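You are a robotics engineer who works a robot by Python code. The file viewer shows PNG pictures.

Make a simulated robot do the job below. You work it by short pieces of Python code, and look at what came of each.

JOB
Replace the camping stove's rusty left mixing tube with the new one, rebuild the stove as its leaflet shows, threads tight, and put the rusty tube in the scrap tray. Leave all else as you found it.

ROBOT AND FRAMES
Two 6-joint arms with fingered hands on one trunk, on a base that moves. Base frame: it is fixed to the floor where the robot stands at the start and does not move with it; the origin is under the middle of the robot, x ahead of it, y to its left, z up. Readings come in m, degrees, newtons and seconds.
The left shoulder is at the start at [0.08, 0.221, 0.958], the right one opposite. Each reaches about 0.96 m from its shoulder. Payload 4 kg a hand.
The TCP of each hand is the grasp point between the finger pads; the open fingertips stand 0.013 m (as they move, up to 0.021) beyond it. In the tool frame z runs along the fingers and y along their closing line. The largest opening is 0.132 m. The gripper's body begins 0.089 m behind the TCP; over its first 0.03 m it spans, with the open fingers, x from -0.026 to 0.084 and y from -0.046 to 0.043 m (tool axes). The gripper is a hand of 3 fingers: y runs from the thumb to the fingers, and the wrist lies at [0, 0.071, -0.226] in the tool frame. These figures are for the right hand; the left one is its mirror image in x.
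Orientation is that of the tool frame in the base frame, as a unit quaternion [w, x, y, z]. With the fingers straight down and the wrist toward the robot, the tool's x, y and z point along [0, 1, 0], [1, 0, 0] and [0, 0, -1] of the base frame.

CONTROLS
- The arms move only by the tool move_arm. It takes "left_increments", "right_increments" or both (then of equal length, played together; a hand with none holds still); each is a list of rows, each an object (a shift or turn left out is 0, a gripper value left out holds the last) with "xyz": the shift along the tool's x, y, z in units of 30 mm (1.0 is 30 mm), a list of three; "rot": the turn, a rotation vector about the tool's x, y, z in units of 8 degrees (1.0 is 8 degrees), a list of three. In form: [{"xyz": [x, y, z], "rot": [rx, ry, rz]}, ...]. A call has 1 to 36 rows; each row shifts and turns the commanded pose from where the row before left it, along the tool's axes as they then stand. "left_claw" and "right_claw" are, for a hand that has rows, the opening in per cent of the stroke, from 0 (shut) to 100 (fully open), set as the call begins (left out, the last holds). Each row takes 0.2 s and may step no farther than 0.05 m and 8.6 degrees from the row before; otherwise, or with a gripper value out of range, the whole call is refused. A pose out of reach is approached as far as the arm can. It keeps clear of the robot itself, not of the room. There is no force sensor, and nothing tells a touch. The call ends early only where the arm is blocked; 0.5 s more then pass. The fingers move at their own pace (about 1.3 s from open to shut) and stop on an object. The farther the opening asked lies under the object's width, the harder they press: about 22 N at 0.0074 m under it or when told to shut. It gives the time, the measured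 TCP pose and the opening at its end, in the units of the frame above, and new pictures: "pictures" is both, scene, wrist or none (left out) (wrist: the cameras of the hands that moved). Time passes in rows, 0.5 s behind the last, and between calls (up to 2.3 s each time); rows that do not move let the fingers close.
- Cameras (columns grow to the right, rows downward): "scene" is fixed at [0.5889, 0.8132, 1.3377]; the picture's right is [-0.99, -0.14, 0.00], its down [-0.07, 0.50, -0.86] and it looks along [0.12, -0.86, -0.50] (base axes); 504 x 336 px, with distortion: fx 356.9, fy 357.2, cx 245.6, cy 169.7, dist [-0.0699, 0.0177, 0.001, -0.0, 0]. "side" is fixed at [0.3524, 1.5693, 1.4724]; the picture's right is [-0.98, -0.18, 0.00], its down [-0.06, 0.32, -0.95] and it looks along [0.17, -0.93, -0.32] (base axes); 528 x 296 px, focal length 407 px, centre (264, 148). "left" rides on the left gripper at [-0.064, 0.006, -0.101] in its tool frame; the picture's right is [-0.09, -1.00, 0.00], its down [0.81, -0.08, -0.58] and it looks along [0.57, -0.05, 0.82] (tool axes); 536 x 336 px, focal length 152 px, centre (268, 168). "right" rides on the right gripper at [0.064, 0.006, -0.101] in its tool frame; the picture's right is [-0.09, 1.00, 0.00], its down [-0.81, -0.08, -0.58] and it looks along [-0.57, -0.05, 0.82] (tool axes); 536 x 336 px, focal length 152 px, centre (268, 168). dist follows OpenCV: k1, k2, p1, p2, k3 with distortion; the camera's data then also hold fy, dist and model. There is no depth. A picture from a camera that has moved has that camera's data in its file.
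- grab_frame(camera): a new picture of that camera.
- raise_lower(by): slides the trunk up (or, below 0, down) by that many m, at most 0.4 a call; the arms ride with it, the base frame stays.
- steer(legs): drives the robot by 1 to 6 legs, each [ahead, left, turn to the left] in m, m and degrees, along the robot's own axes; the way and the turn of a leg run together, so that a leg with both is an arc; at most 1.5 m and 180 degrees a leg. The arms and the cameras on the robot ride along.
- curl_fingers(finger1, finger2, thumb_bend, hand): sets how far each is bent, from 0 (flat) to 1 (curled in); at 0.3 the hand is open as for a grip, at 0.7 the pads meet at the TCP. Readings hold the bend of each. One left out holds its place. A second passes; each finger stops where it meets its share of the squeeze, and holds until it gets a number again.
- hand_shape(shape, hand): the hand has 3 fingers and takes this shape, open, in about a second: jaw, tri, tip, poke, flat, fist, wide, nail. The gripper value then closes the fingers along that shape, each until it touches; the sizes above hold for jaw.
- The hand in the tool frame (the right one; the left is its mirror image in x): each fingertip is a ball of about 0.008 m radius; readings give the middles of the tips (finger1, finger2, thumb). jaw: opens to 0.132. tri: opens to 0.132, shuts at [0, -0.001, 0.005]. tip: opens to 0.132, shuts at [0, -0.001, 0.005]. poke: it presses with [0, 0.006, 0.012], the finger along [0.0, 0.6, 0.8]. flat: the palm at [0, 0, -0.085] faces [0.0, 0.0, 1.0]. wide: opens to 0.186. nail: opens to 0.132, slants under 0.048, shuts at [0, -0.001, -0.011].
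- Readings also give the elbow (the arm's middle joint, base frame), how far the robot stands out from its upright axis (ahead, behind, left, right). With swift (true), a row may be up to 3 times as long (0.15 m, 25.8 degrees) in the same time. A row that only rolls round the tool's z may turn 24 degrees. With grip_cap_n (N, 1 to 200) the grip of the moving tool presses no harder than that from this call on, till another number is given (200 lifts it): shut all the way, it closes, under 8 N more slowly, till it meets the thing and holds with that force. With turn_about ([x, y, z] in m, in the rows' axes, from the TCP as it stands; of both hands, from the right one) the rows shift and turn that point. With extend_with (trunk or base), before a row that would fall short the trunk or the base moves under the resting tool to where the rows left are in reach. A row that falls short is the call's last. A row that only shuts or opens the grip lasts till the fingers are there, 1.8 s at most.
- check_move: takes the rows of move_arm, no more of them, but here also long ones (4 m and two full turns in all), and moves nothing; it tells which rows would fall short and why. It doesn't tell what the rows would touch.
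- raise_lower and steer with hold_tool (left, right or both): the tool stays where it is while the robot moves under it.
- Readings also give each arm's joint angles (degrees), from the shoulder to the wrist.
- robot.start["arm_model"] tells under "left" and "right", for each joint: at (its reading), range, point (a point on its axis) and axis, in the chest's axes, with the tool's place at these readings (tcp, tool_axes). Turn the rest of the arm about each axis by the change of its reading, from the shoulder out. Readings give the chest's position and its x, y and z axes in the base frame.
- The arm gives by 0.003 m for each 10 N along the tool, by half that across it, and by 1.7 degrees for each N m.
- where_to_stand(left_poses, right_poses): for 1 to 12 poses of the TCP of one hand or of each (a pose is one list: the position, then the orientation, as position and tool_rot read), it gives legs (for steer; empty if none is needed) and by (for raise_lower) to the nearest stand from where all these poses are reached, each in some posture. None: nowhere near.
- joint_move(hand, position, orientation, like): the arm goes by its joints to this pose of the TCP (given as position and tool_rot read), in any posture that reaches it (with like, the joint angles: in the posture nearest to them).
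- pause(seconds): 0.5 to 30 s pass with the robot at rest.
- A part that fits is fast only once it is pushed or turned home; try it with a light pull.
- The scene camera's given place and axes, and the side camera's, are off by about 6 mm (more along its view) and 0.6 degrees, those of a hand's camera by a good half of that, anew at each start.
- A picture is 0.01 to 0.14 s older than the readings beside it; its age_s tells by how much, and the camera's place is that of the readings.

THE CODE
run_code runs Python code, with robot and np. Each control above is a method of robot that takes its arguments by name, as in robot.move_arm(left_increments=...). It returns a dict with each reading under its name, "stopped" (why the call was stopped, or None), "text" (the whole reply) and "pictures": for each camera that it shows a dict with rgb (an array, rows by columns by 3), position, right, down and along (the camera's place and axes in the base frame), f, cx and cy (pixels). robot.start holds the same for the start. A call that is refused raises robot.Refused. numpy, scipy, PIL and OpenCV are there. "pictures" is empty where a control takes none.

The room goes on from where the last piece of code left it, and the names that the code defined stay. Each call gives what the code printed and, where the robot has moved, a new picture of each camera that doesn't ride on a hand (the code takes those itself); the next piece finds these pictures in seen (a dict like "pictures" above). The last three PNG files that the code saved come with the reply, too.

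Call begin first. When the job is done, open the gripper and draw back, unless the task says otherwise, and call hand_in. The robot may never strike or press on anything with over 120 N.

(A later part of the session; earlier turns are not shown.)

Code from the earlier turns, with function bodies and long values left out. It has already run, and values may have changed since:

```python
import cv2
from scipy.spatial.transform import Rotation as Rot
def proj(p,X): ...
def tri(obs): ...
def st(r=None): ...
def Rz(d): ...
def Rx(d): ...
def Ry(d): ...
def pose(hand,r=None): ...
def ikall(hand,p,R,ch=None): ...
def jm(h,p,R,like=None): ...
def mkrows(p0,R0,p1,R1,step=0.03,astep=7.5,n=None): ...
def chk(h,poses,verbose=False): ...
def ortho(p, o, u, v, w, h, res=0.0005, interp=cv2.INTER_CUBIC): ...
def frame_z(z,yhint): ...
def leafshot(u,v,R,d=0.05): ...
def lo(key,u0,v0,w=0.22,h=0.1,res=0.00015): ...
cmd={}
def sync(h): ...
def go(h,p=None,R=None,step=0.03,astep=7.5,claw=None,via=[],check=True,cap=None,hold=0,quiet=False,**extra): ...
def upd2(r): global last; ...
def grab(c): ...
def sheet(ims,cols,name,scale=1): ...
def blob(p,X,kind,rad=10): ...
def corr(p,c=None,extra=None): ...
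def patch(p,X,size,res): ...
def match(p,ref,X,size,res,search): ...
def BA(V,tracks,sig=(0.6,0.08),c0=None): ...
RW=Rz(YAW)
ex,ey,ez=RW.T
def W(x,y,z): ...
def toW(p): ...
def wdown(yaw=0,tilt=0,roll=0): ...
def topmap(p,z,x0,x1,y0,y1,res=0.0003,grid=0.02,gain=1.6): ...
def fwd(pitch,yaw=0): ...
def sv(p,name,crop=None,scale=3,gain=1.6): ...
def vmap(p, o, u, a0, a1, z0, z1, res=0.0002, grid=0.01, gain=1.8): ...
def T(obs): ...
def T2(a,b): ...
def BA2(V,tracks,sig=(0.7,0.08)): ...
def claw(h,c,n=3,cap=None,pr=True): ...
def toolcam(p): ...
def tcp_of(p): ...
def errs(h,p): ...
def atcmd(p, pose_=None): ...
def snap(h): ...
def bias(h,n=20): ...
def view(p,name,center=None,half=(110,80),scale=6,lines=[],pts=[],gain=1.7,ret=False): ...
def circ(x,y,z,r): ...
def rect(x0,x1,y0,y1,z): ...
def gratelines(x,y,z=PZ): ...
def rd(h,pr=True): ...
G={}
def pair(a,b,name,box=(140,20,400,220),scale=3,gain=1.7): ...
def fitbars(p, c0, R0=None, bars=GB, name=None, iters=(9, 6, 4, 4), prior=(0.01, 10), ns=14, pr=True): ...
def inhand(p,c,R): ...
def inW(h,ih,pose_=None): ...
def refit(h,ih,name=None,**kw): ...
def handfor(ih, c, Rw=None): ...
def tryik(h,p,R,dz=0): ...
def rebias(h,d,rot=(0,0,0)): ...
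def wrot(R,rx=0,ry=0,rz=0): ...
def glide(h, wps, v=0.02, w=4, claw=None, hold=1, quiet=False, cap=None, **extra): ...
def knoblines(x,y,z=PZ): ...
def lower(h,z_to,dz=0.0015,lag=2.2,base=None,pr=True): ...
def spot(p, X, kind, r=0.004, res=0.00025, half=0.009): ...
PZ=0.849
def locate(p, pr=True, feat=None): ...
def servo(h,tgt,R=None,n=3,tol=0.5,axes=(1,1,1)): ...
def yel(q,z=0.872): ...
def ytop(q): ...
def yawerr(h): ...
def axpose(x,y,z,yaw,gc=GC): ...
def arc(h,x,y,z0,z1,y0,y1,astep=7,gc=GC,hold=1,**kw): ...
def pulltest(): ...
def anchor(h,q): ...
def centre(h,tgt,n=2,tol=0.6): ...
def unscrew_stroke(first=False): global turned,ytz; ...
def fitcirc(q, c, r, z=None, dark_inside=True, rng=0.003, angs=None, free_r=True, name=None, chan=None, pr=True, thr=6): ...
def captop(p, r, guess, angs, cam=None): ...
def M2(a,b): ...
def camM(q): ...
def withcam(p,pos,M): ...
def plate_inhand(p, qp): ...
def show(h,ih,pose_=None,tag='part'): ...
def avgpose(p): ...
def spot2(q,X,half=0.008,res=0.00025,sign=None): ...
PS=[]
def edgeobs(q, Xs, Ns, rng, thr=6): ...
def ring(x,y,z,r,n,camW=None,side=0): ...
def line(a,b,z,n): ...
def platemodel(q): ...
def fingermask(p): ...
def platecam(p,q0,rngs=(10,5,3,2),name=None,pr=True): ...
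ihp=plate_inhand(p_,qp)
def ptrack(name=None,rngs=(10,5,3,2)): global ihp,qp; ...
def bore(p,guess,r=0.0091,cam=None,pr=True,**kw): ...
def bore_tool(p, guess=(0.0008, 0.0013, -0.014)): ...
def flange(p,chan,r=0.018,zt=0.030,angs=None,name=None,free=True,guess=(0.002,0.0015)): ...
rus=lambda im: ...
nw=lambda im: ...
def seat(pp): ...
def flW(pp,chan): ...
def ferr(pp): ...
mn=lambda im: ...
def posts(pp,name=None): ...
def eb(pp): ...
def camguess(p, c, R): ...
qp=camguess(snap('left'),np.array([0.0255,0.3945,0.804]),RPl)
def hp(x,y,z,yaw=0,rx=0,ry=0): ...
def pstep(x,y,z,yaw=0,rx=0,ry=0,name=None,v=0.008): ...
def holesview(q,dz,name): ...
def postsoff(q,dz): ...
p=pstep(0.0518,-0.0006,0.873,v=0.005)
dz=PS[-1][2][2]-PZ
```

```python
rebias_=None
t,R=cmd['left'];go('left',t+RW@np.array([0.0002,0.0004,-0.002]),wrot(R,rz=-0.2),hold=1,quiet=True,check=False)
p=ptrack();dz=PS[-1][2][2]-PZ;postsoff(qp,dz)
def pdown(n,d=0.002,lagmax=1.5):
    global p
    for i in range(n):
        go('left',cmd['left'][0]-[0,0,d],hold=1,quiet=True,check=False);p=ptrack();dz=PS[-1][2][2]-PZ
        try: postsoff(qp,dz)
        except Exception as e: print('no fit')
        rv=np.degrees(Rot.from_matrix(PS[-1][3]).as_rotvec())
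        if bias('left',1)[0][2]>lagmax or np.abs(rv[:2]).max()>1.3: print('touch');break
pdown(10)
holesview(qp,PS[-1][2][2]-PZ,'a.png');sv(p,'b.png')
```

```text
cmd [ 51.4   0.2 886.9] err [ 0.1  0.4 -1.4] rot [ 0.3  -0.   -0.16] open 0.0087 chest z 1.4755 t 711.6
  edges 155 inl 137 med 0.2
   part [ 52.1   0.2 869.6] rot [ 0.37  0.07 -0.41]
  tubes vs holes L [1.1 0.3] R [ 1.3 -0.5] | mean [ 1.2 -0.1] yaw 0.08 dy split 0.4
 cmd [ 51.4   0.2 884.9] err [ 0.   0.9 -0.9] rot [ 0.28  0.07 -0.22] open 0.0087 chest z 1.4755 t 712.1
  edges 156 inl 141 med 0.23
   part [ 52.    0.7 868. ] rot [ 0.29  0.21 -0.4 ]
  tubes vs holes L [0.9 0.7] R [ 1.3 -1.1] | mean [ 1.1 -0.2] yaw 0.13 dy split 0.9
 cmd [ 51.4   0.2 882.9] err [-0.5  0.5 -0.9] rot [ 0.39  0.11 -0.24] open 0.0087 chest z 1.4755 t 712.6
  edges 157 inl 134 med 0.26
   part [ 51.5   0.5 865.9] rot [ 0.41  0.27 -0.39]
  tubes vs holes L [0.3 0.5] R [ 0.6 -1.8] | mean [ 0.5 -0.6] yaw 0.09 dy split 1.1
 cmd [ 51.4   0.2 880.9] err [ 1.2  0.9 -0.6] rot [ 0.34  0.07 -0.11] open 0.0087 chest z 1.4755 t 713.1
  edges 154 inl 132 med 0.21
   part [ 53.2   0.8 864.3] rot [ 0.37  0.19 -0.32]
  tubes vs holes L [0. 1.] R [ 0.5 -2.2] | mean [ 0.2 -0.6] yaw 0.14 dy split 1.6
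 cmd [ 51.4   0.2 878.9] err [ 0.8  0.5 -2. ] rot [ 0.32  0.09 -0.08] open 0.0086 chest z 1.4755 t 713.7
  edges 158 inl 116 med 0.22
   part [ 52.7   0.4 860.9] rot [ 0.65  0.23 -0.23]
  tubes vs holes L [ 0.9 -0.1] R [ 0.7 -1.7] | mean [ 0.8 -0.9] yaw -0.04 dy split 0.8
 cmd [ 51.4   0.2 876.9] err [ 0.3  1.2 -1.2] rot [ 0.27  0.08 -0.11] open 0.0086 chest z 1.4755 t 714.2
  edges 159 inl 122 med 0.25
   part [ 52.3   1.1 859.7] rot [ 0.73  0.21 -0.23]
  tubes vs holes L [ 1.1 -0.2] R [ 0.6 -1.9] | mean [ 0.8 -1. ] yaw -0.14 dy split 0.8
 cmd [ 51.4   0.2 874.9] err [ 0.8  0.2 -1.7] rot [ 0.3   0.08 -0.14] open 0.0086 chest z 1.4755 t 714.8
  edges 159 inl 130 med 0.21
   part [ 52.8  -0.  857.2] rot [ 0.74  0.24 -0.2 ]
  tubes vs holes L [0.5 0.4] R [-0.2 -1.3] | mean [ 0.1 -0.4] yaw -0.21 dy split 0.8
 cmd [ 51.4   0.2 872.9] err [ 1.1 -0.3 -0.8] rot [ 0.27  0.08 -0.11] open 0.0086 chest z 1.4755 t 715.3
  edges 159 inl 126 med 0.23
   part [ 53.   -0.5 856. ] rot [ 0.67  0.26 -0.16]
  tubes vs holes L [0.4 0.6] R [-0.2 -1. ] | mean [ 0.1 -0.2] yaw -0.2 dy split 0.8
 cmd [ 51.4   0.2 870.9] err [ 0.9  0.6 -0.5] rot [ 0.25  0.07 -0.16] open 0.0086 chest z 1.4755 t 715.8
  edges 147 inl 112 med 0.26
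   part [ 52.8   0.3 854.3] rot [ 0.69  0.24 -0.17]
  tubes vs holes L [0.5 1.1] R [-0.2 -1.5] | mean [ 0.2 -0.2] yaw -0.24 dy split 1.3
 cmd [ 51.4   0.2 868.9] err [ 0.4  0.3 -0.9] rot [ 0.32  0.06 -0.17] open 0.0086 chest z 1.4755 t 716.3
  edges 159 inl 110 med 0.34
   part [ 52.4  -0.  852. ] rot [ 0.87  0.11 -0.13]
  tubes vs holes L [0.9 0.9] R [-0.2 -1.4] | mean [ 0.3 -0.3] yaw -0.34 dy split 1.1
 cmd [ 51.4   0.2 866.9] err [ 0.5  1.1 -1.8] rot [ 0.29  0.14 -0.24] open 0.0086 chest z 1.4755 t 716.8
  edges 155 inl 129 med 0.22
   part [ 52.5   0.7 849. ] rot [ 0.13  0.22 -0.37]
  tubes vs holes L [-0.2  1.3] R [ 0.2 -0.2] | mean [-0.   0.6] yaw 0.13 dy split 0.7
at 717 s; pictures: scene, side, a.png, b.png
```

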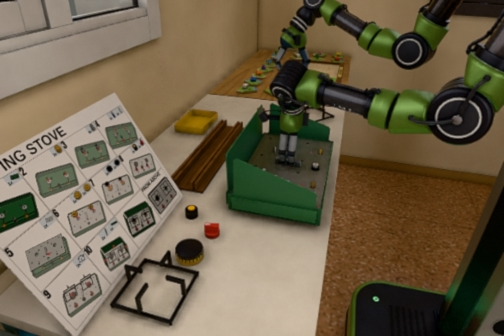

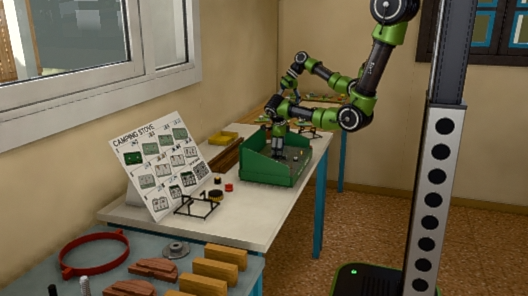

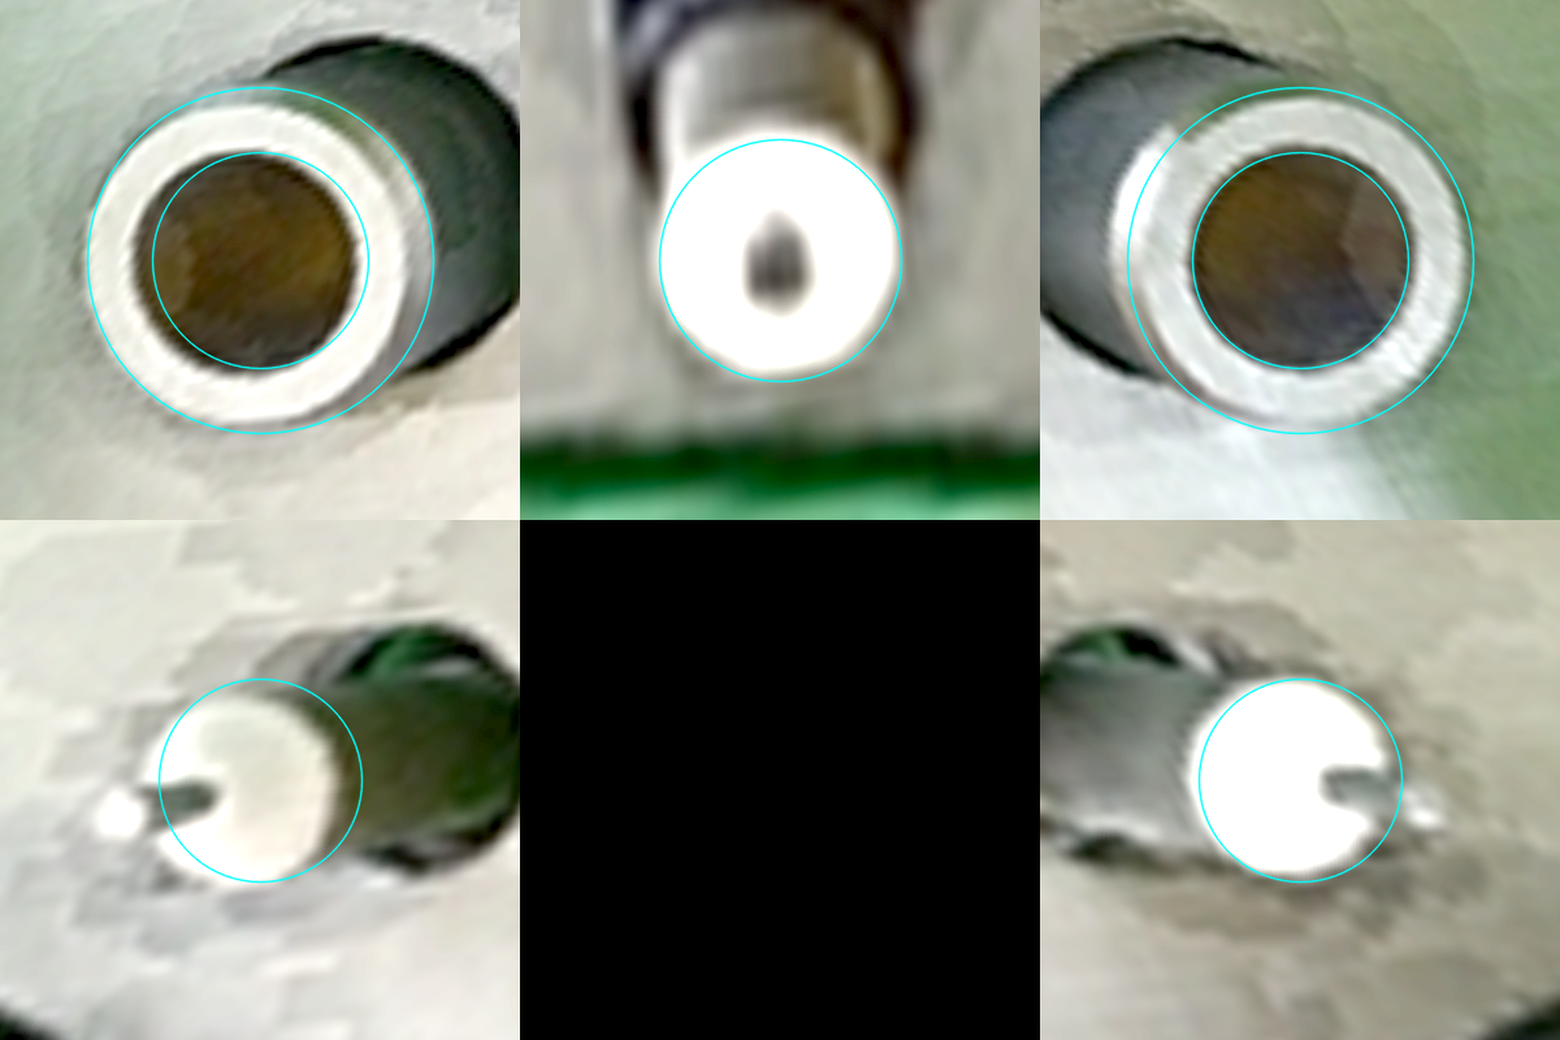

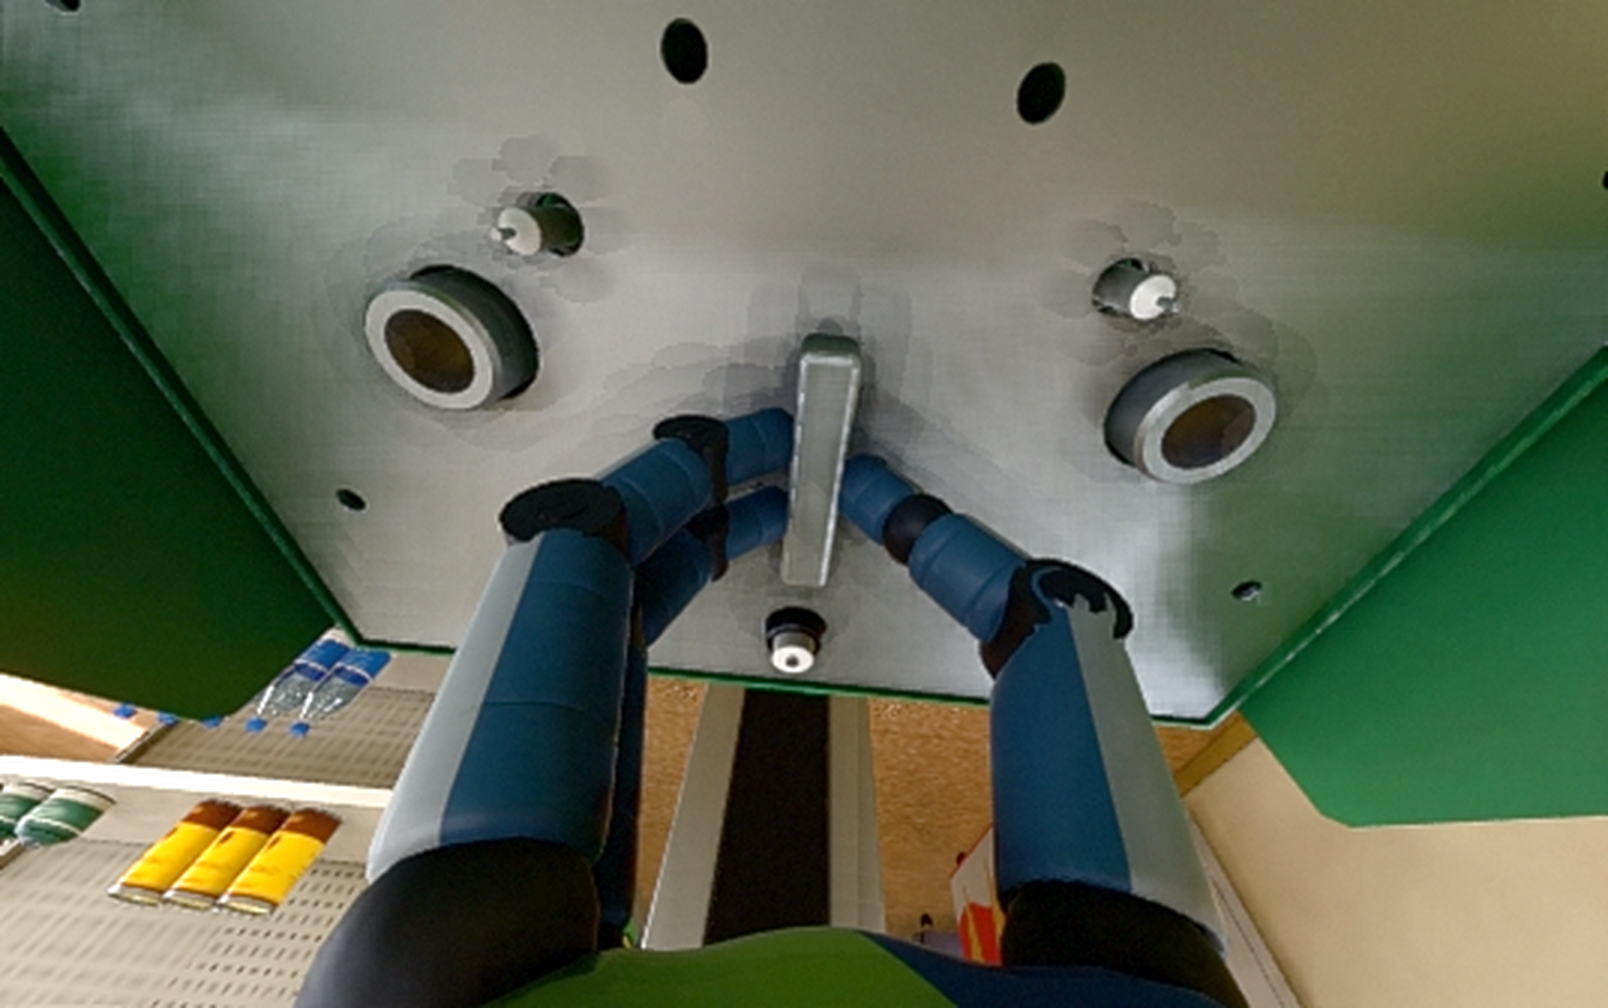

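```python
pdown(3,0.0015,lagmax=1.8)
go('left',cmd['left'][0]+[0,0,0.0025],hold=1,quiet=True,check=False)
claw('left',26,3,pr=False)
c=G['plate_open']['cmd'];go('left',c[0]+[0,0,0.001],c[1],hold=1,quiet=True,check=False)
p=ptrack();postsoff(qp,0)
q0=platecam(G['plate_open'],corr(G['plate_open']));postsoff(q0,0)
a=topmap(q0,PZ,-0.07,0.15,-0.2,0.2,res=0.0003,grid=0,gain=2);b=topmap(qp,PZ,-0.07,0.15,-0.2,0.2,res=0.0003,grid=0,gain=2)
sheet([a,b],1,'a.png')
holesview(q0,0,'b.png');holesview(qp,0,'c.png')
```

```text
cmd [ 51.4   0.2 865.4] err [ 0.2  0.9 -0.7] rot [ 0.27  0.05 -0.18] open 0.0086 chest z 1.4755 t 717.3
  edges 156 inl 130 med 0.21
   part [ 52.2   0.6 848.7] rot [ 0.05  0.19 -0.25]
  tubes vs holes L [0.1 1.6] R [0.3 0. ] | mean [0.2 0.8] yaw 0.09 dy split 0.8
 cmd [ 51.4   0.2 863.9] err [0.3 0.6 0.9] rot [ 0.27  0.03 -0.18] open 0.0086 chest z 1.4759 t 717.8
  edges 156 inl 127 med 0.21
   part [ 52.3   0.2 849. ] rot [ 0.07  0.18 -0.21]
  tubes vs holes L [-0.   1.9] R [ 0.1 -0.2] | mean [0.  0.8] yaw 0.06 dy split 1.0
 cmd [ 51.4   0.2 862.4] err [0.7 0.6 1.5] rot [ 0.27 -0.05 -0.21] open 0.0086 chest z 1.4759 t 718.3
  edges 155 inl 123 med 0.24
   part [ 52.7   0.3 848.4] rot [ 0.07  0.15 -0.25]
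  tubes vs holes L [0.2 1.4] R [0.4 0.4] | mean [0.3 0.9] yaw 0.07 dy split 0.5
 cmd [ 52.    0.  865.5] err [ 0.1 -0.6 -0.3] rot [-0.25  0.13 -0.14] open 0.0345 chest z 1.4748 t 721.5
  edges 157 inl 128 med 0.24
   part [ 52.9  -0.3 848.6] rot [ 0.03  0.23 -0.1 ]
  tubes vs holes L [-0.   1.8] R [ 0.2 -0.2] | mean [0.1 0.8] yaw 0.06 dy split 1.0
  edges 157 inl 127 med 0.23
  tubes vs holes L [0.7 0.7] R [ 0.7 -0.4] | mean [0.7 0.2] yaw 0.0 dy split 0.6
at 722 s; pictures: scene, side, a.png, b.png, c.png
```

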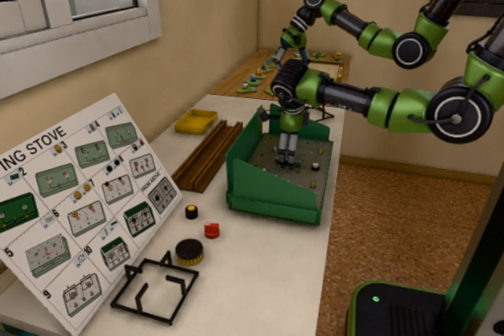

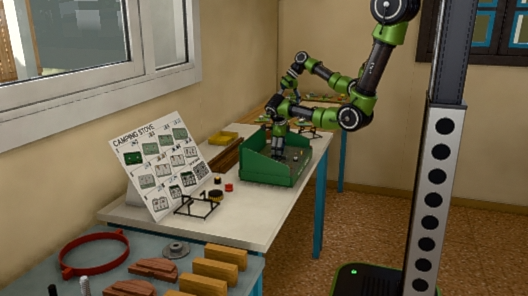

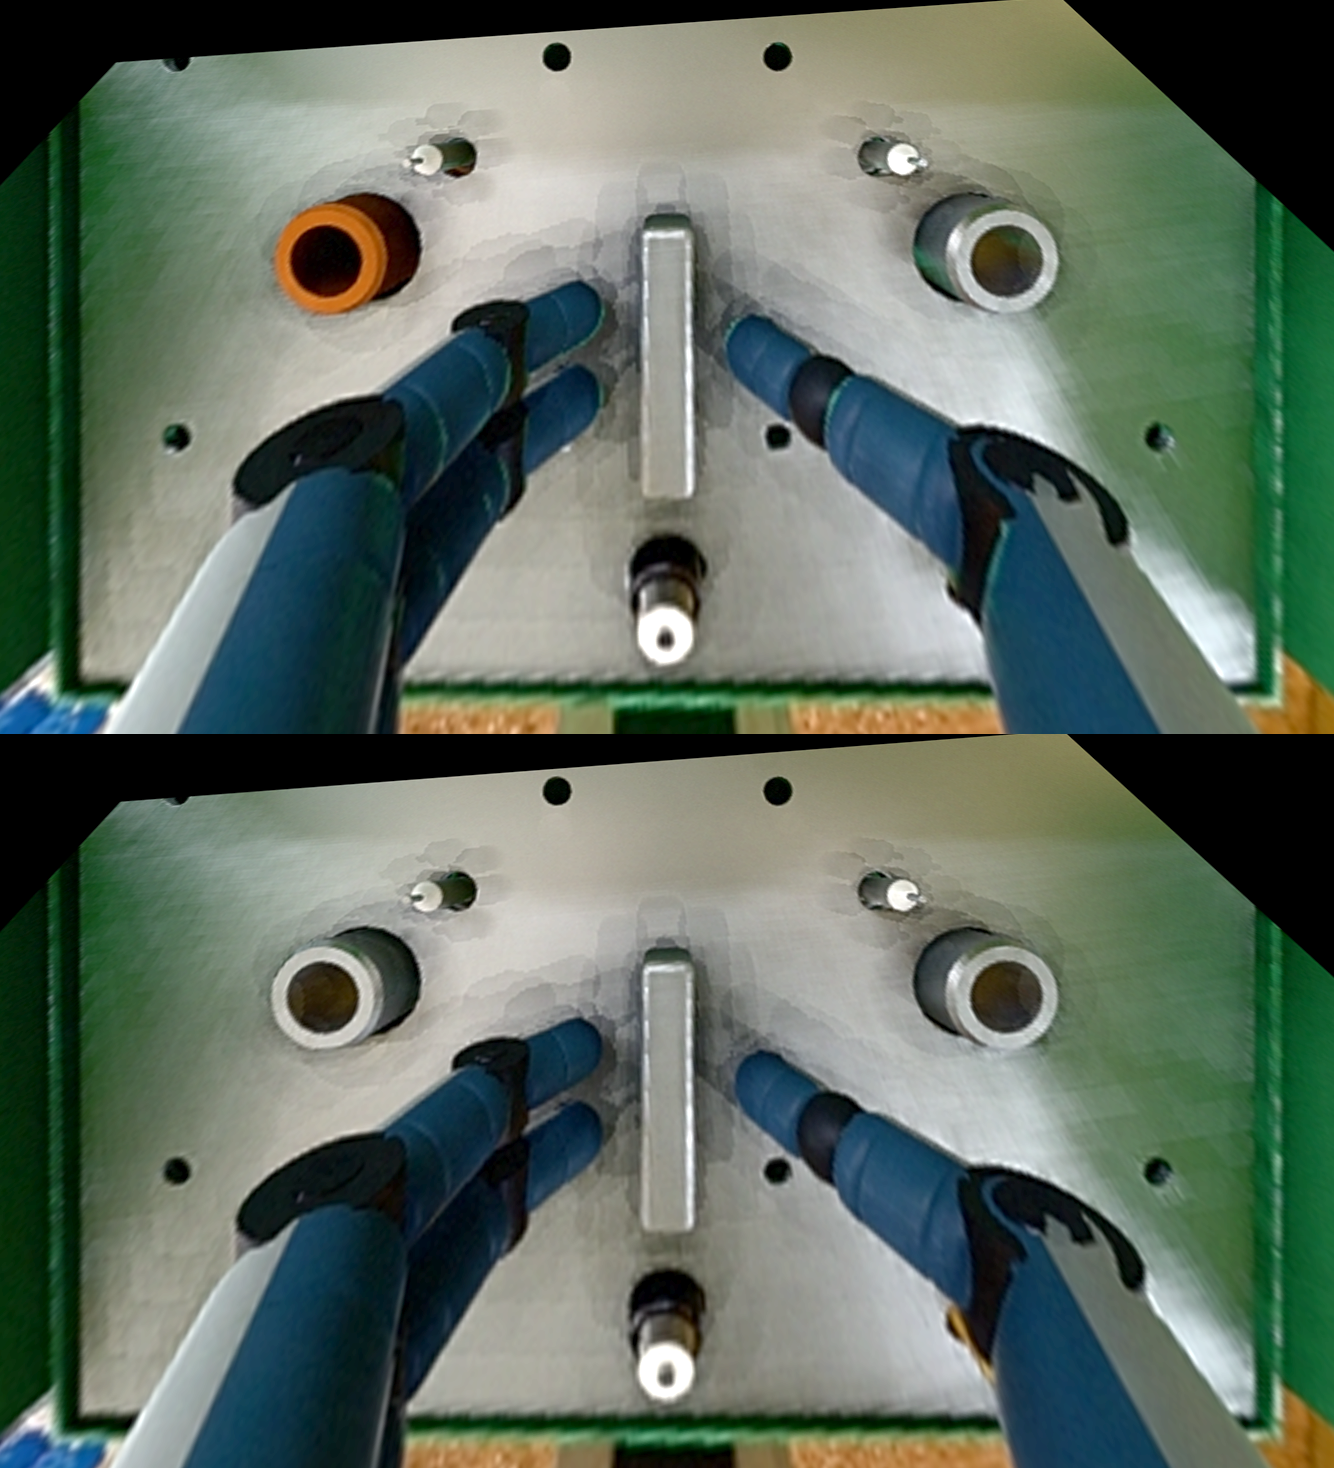

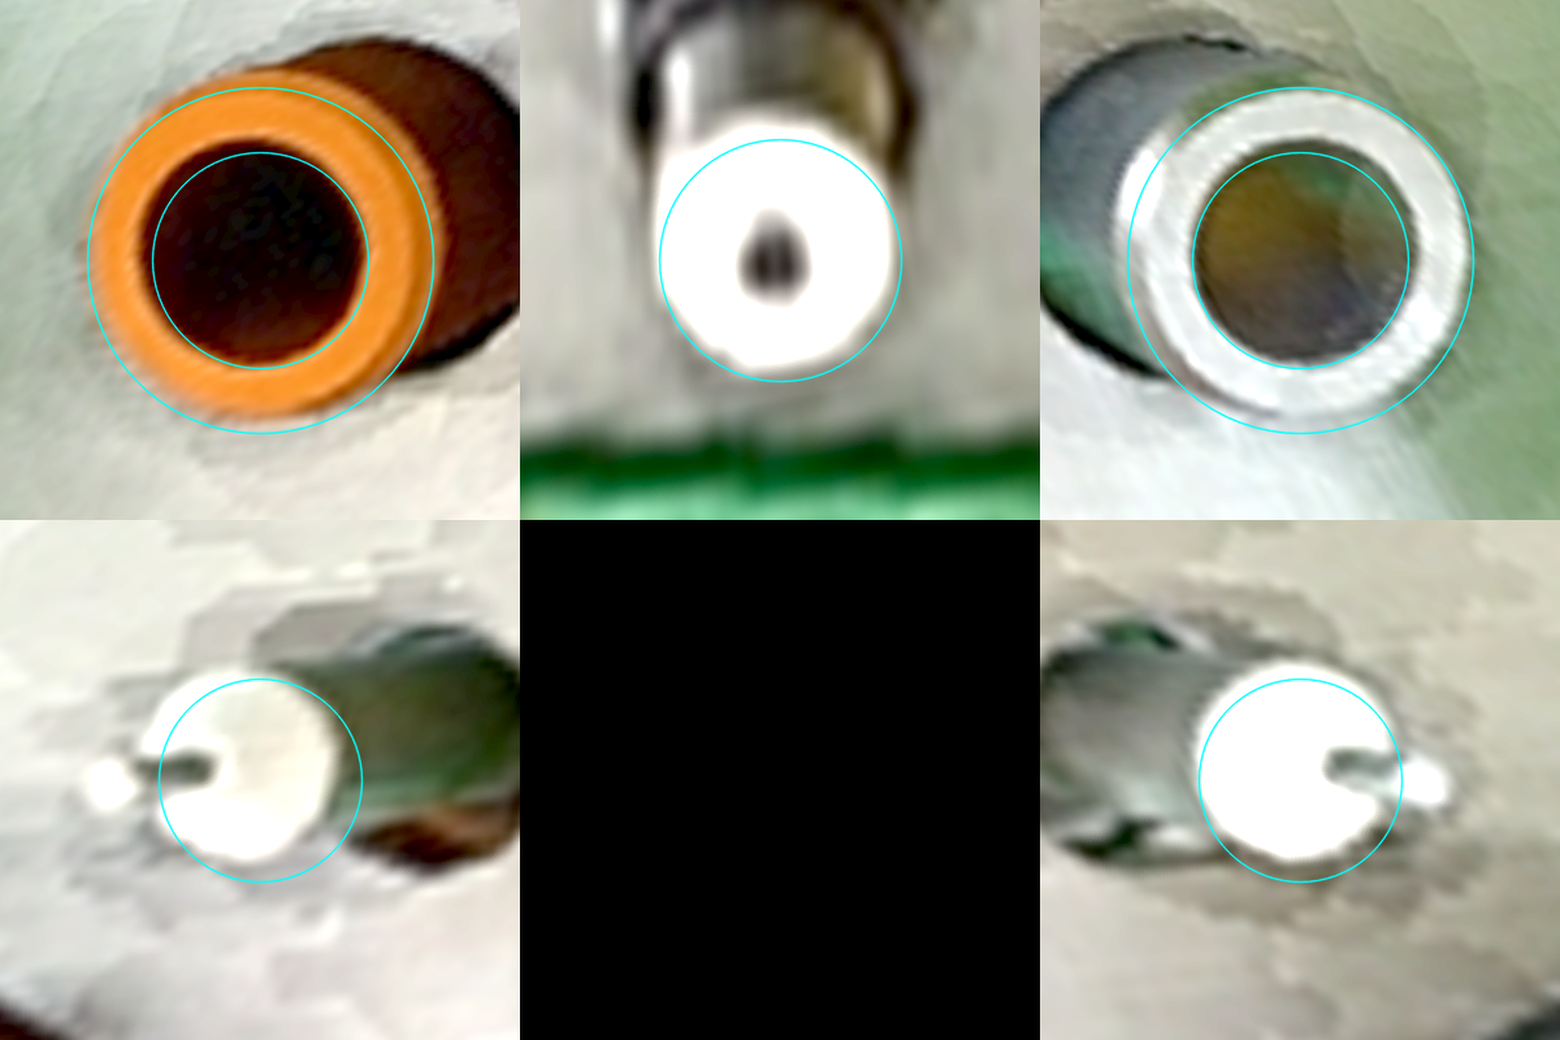

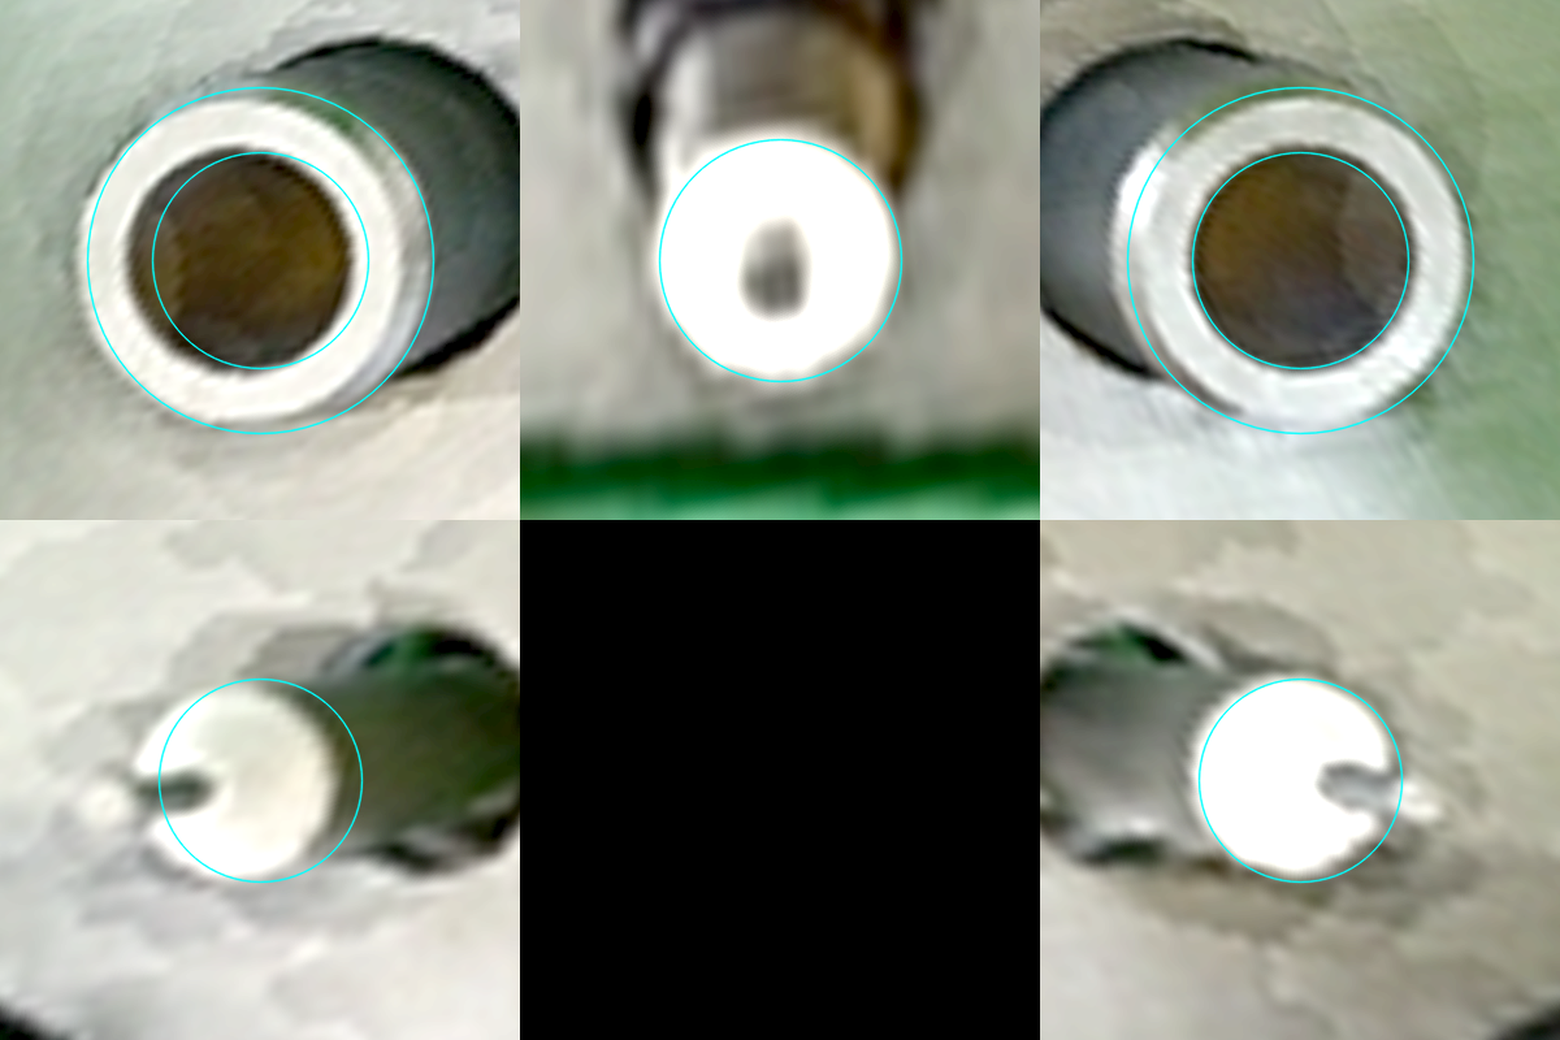

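```python
G['plate_back']=p;qplate=qp
go('left',cmd['left'][0]+[0,0,0.04],step=0.015,hold=0,quiet=True,check=False)
for k in('headL_hover','headL_open','headL0','headL_park','headR_hover','headR_open','headR0','headR_park'):
    c=G[k]['cmd'];print(k,(toW(c[0])*1000).round(1),np.degrees(Rot.from_matrix(RW.T@c[1]@wdown(0).T@RW).as_rotvec()).round(1),G[k]['tips'].round(4).tolist())
glide('left',[axpose(0.076,0.091,0.905,100)],v=0.02,claw=54)
p=rd('left');q=locate(p)
x,c=bore(p,(0.076,0.091,0.862),cam=q)
# two views: triangulate the bore centre
x1=fitcirc(qplate,(0.076,0.0915,0.862),0.0092,pr=False)
X,r=tri([(q,*proj(q,W(x[0],x[1],0.862))[0]),(qplate,*proj(qplate,W(x1[0],x1[1],0.862))[0])]);print('tube L top',(toW(X)*1000).round(1),r)
x=fitcirc(q,(0.076,-0.090,0.862),0.0092,pr=False);x1=fitcirc(qplate,(0.076,-0.090,0.862),0.0092,pr=False)
X,r=tri([(q,*proj(q,W(x[0],x[1],0.862))[0]),(qplate,*proj(qplate,W(x1[0],x1[1],0.862))[0])]);print('tube R top',(toW(X)*1000).round(1),r)
sv(p,'a.png',gain=2)
```

```text
headL_hover [ 76.  90. 910.] [  0.   0. 110.] [[-0.0116, 0.0432, 0.0049], [0.0124, 0.0438, 0.0061], [-0.0005, -0.0443, 0.0038]]
headL_open [ 75.4  89.3 865. ] [  0.   0. 100.] [[-0.0116, 0.0432, 0.0049], [0.0124, 0.0438, 0.0061], [-0.0005, -0.0443, 0.0038]]
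headL0 [ 75.4  88.9 864.4] [  0.   0. 100.] [[-0.0118, 0.0343, 0.005], [0.012, 0.0327, 0.0044], [-0.0005, -0.0323, 0.0023]]
headL_park [190.  345.  813.5] [  0.   0. 168.] [[-0.0115, 0.0399, 0.0061], [0.0115, 0.0399, 0.0051], [0.0004, -0.0405, 0.0038]]
headR_hover [ 75.7 -88.1 910. ] [  -0.   -0. -100.] [[0.0123, 0.037, 0.005], [-0.0125, 0.0377, 0.0049], [-0.0001, -0.0395, 0.0038]]
headR_open [ 76.  -88.2 865.5] [  -0.   -0. -100.] [[0.0123, 0.037, 0.005], [-0.0125, 0.0377, 0.0049], [-0.0001, -0.0395, 0.0038]]
headR0 [ 75.7 -88.1 865.1] [  -0.   -0. -100.] [[0.0117, 0.0283, 0.0048], [-0.0123, 0.0269, 0.0056], [-0.0001, -0.0254, 0.0033]]
headR_park [  65. -310.  815.] [  -0.   -0. -110.] [[0.012, 0.0386, 0.0048], [-0.0119, 0.0371, 0.0055], [0.0003, -0.0393, 0.004]]
left at [0.621  0.0348 0.9032] err mm [ 0.1  0.  -1.8] rot err [ 0.3 -0.3 -0.3] open 0.0709 t 724.7
 cmd [ 75.4  89.6 905. ] err [ 0.3 -0.3 -1.5] rot [ 0.41 -0.24 -0.29] open 0.0709 chest z 1.4758 t 724.7
  loc n 6 tcp [ 74.5  89.8 903.4] shift [-1.47  1.12 -0.36 -0.01 -0.02  0.18] res 0.13
  bore on plane [76.  91.5  9.7] by size [ 80.   92.6 871.2]
tube L top [ 76.1  91.6 862.2] [0.0001, 0.0001]
tube R top [ 76.1 -90.5 861.6] [0.0, 0.0]
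at 725 s; pictures: scene, side, a.png
```

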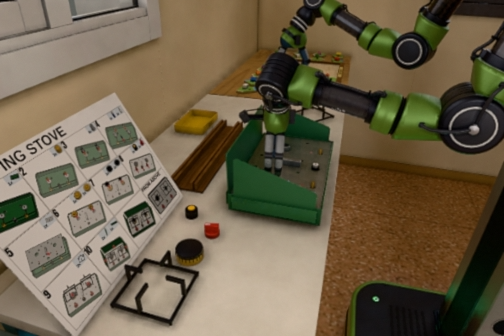

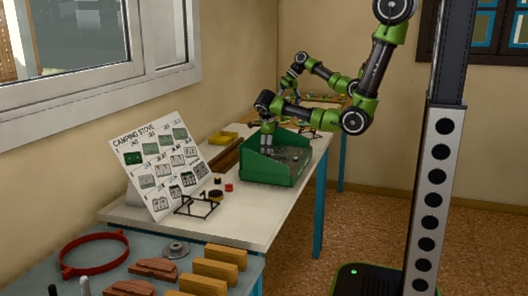

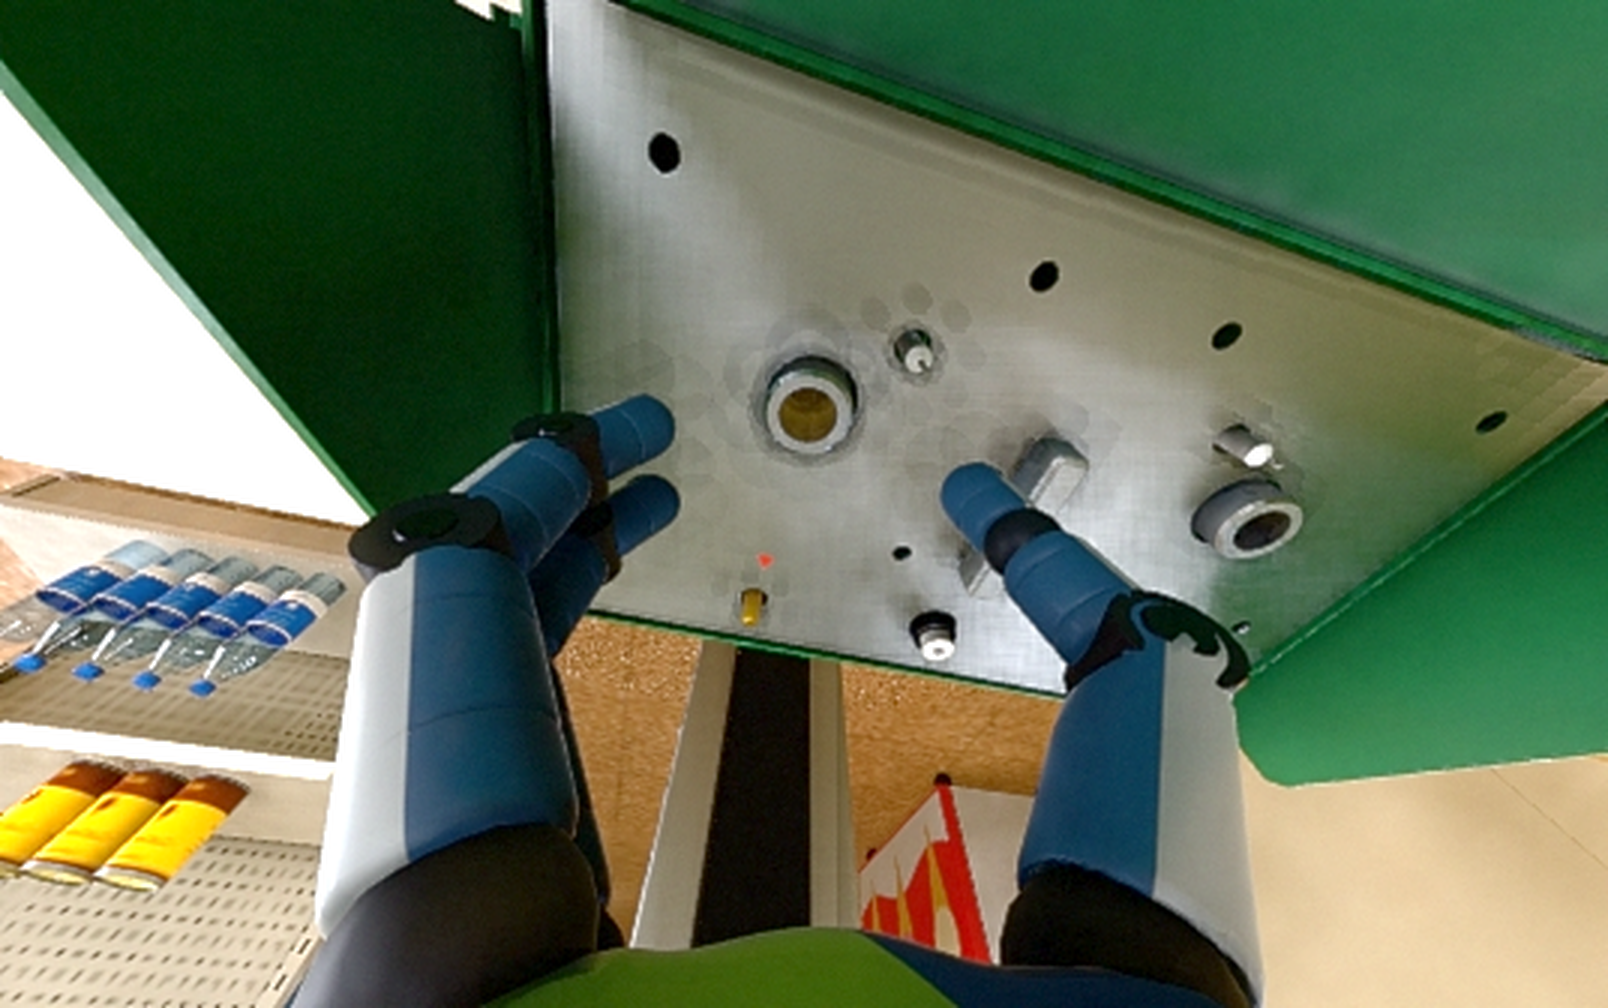

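```python
TL=np.array([0.0761,0.0914]);TR=np.array([0.0761,-0.0903])
glide('left',[(W(0.076,0.09,0.99),wdown(105)),(W(0.13,0.26,0.99),wdown(145)),axpose(0.189,0.3454,0.93,168),axpose(0.189,0.3454,0.86,168)],v=0.03,w=6)
p=rd('left')
a0=168+90   # camera's side
c=captop(p,0.0282,(0.189,0.3454,0.822),a0+180-180+np.arange(60,300,5),cam=atcmd(p));print('cap',(c*1000).round(1))
view(atcmd(p),'a.png',W(0.189,0.3454,0.815),(100,75),7,[circ(c[0],c[1],c[2],0.0282)],gain=1.5)
pair(G['headL_open'],G['headL_park'],'b.png',box=(170,60,370,220),scale=4,gain=1.8)
```

```text
left at [0.7721 0.2713 0.8591] err mm [ 1.3  0.8 -0.9] rot err [ 0.4 -0.3 -0.1] open 0.0709 t 729.4
 cmd [190.1 344.3 860. ] err [ 1.3  0.8 -0.8] rot [ 0.51 -0.17 -0.09] open 0.0709 chest z 1.4752 t 729.4
cap [189.4 345.7 823.6]
a.png crop 169 63 scale 7
at 729 s; pictures: scene, side, a.png, b.png
```

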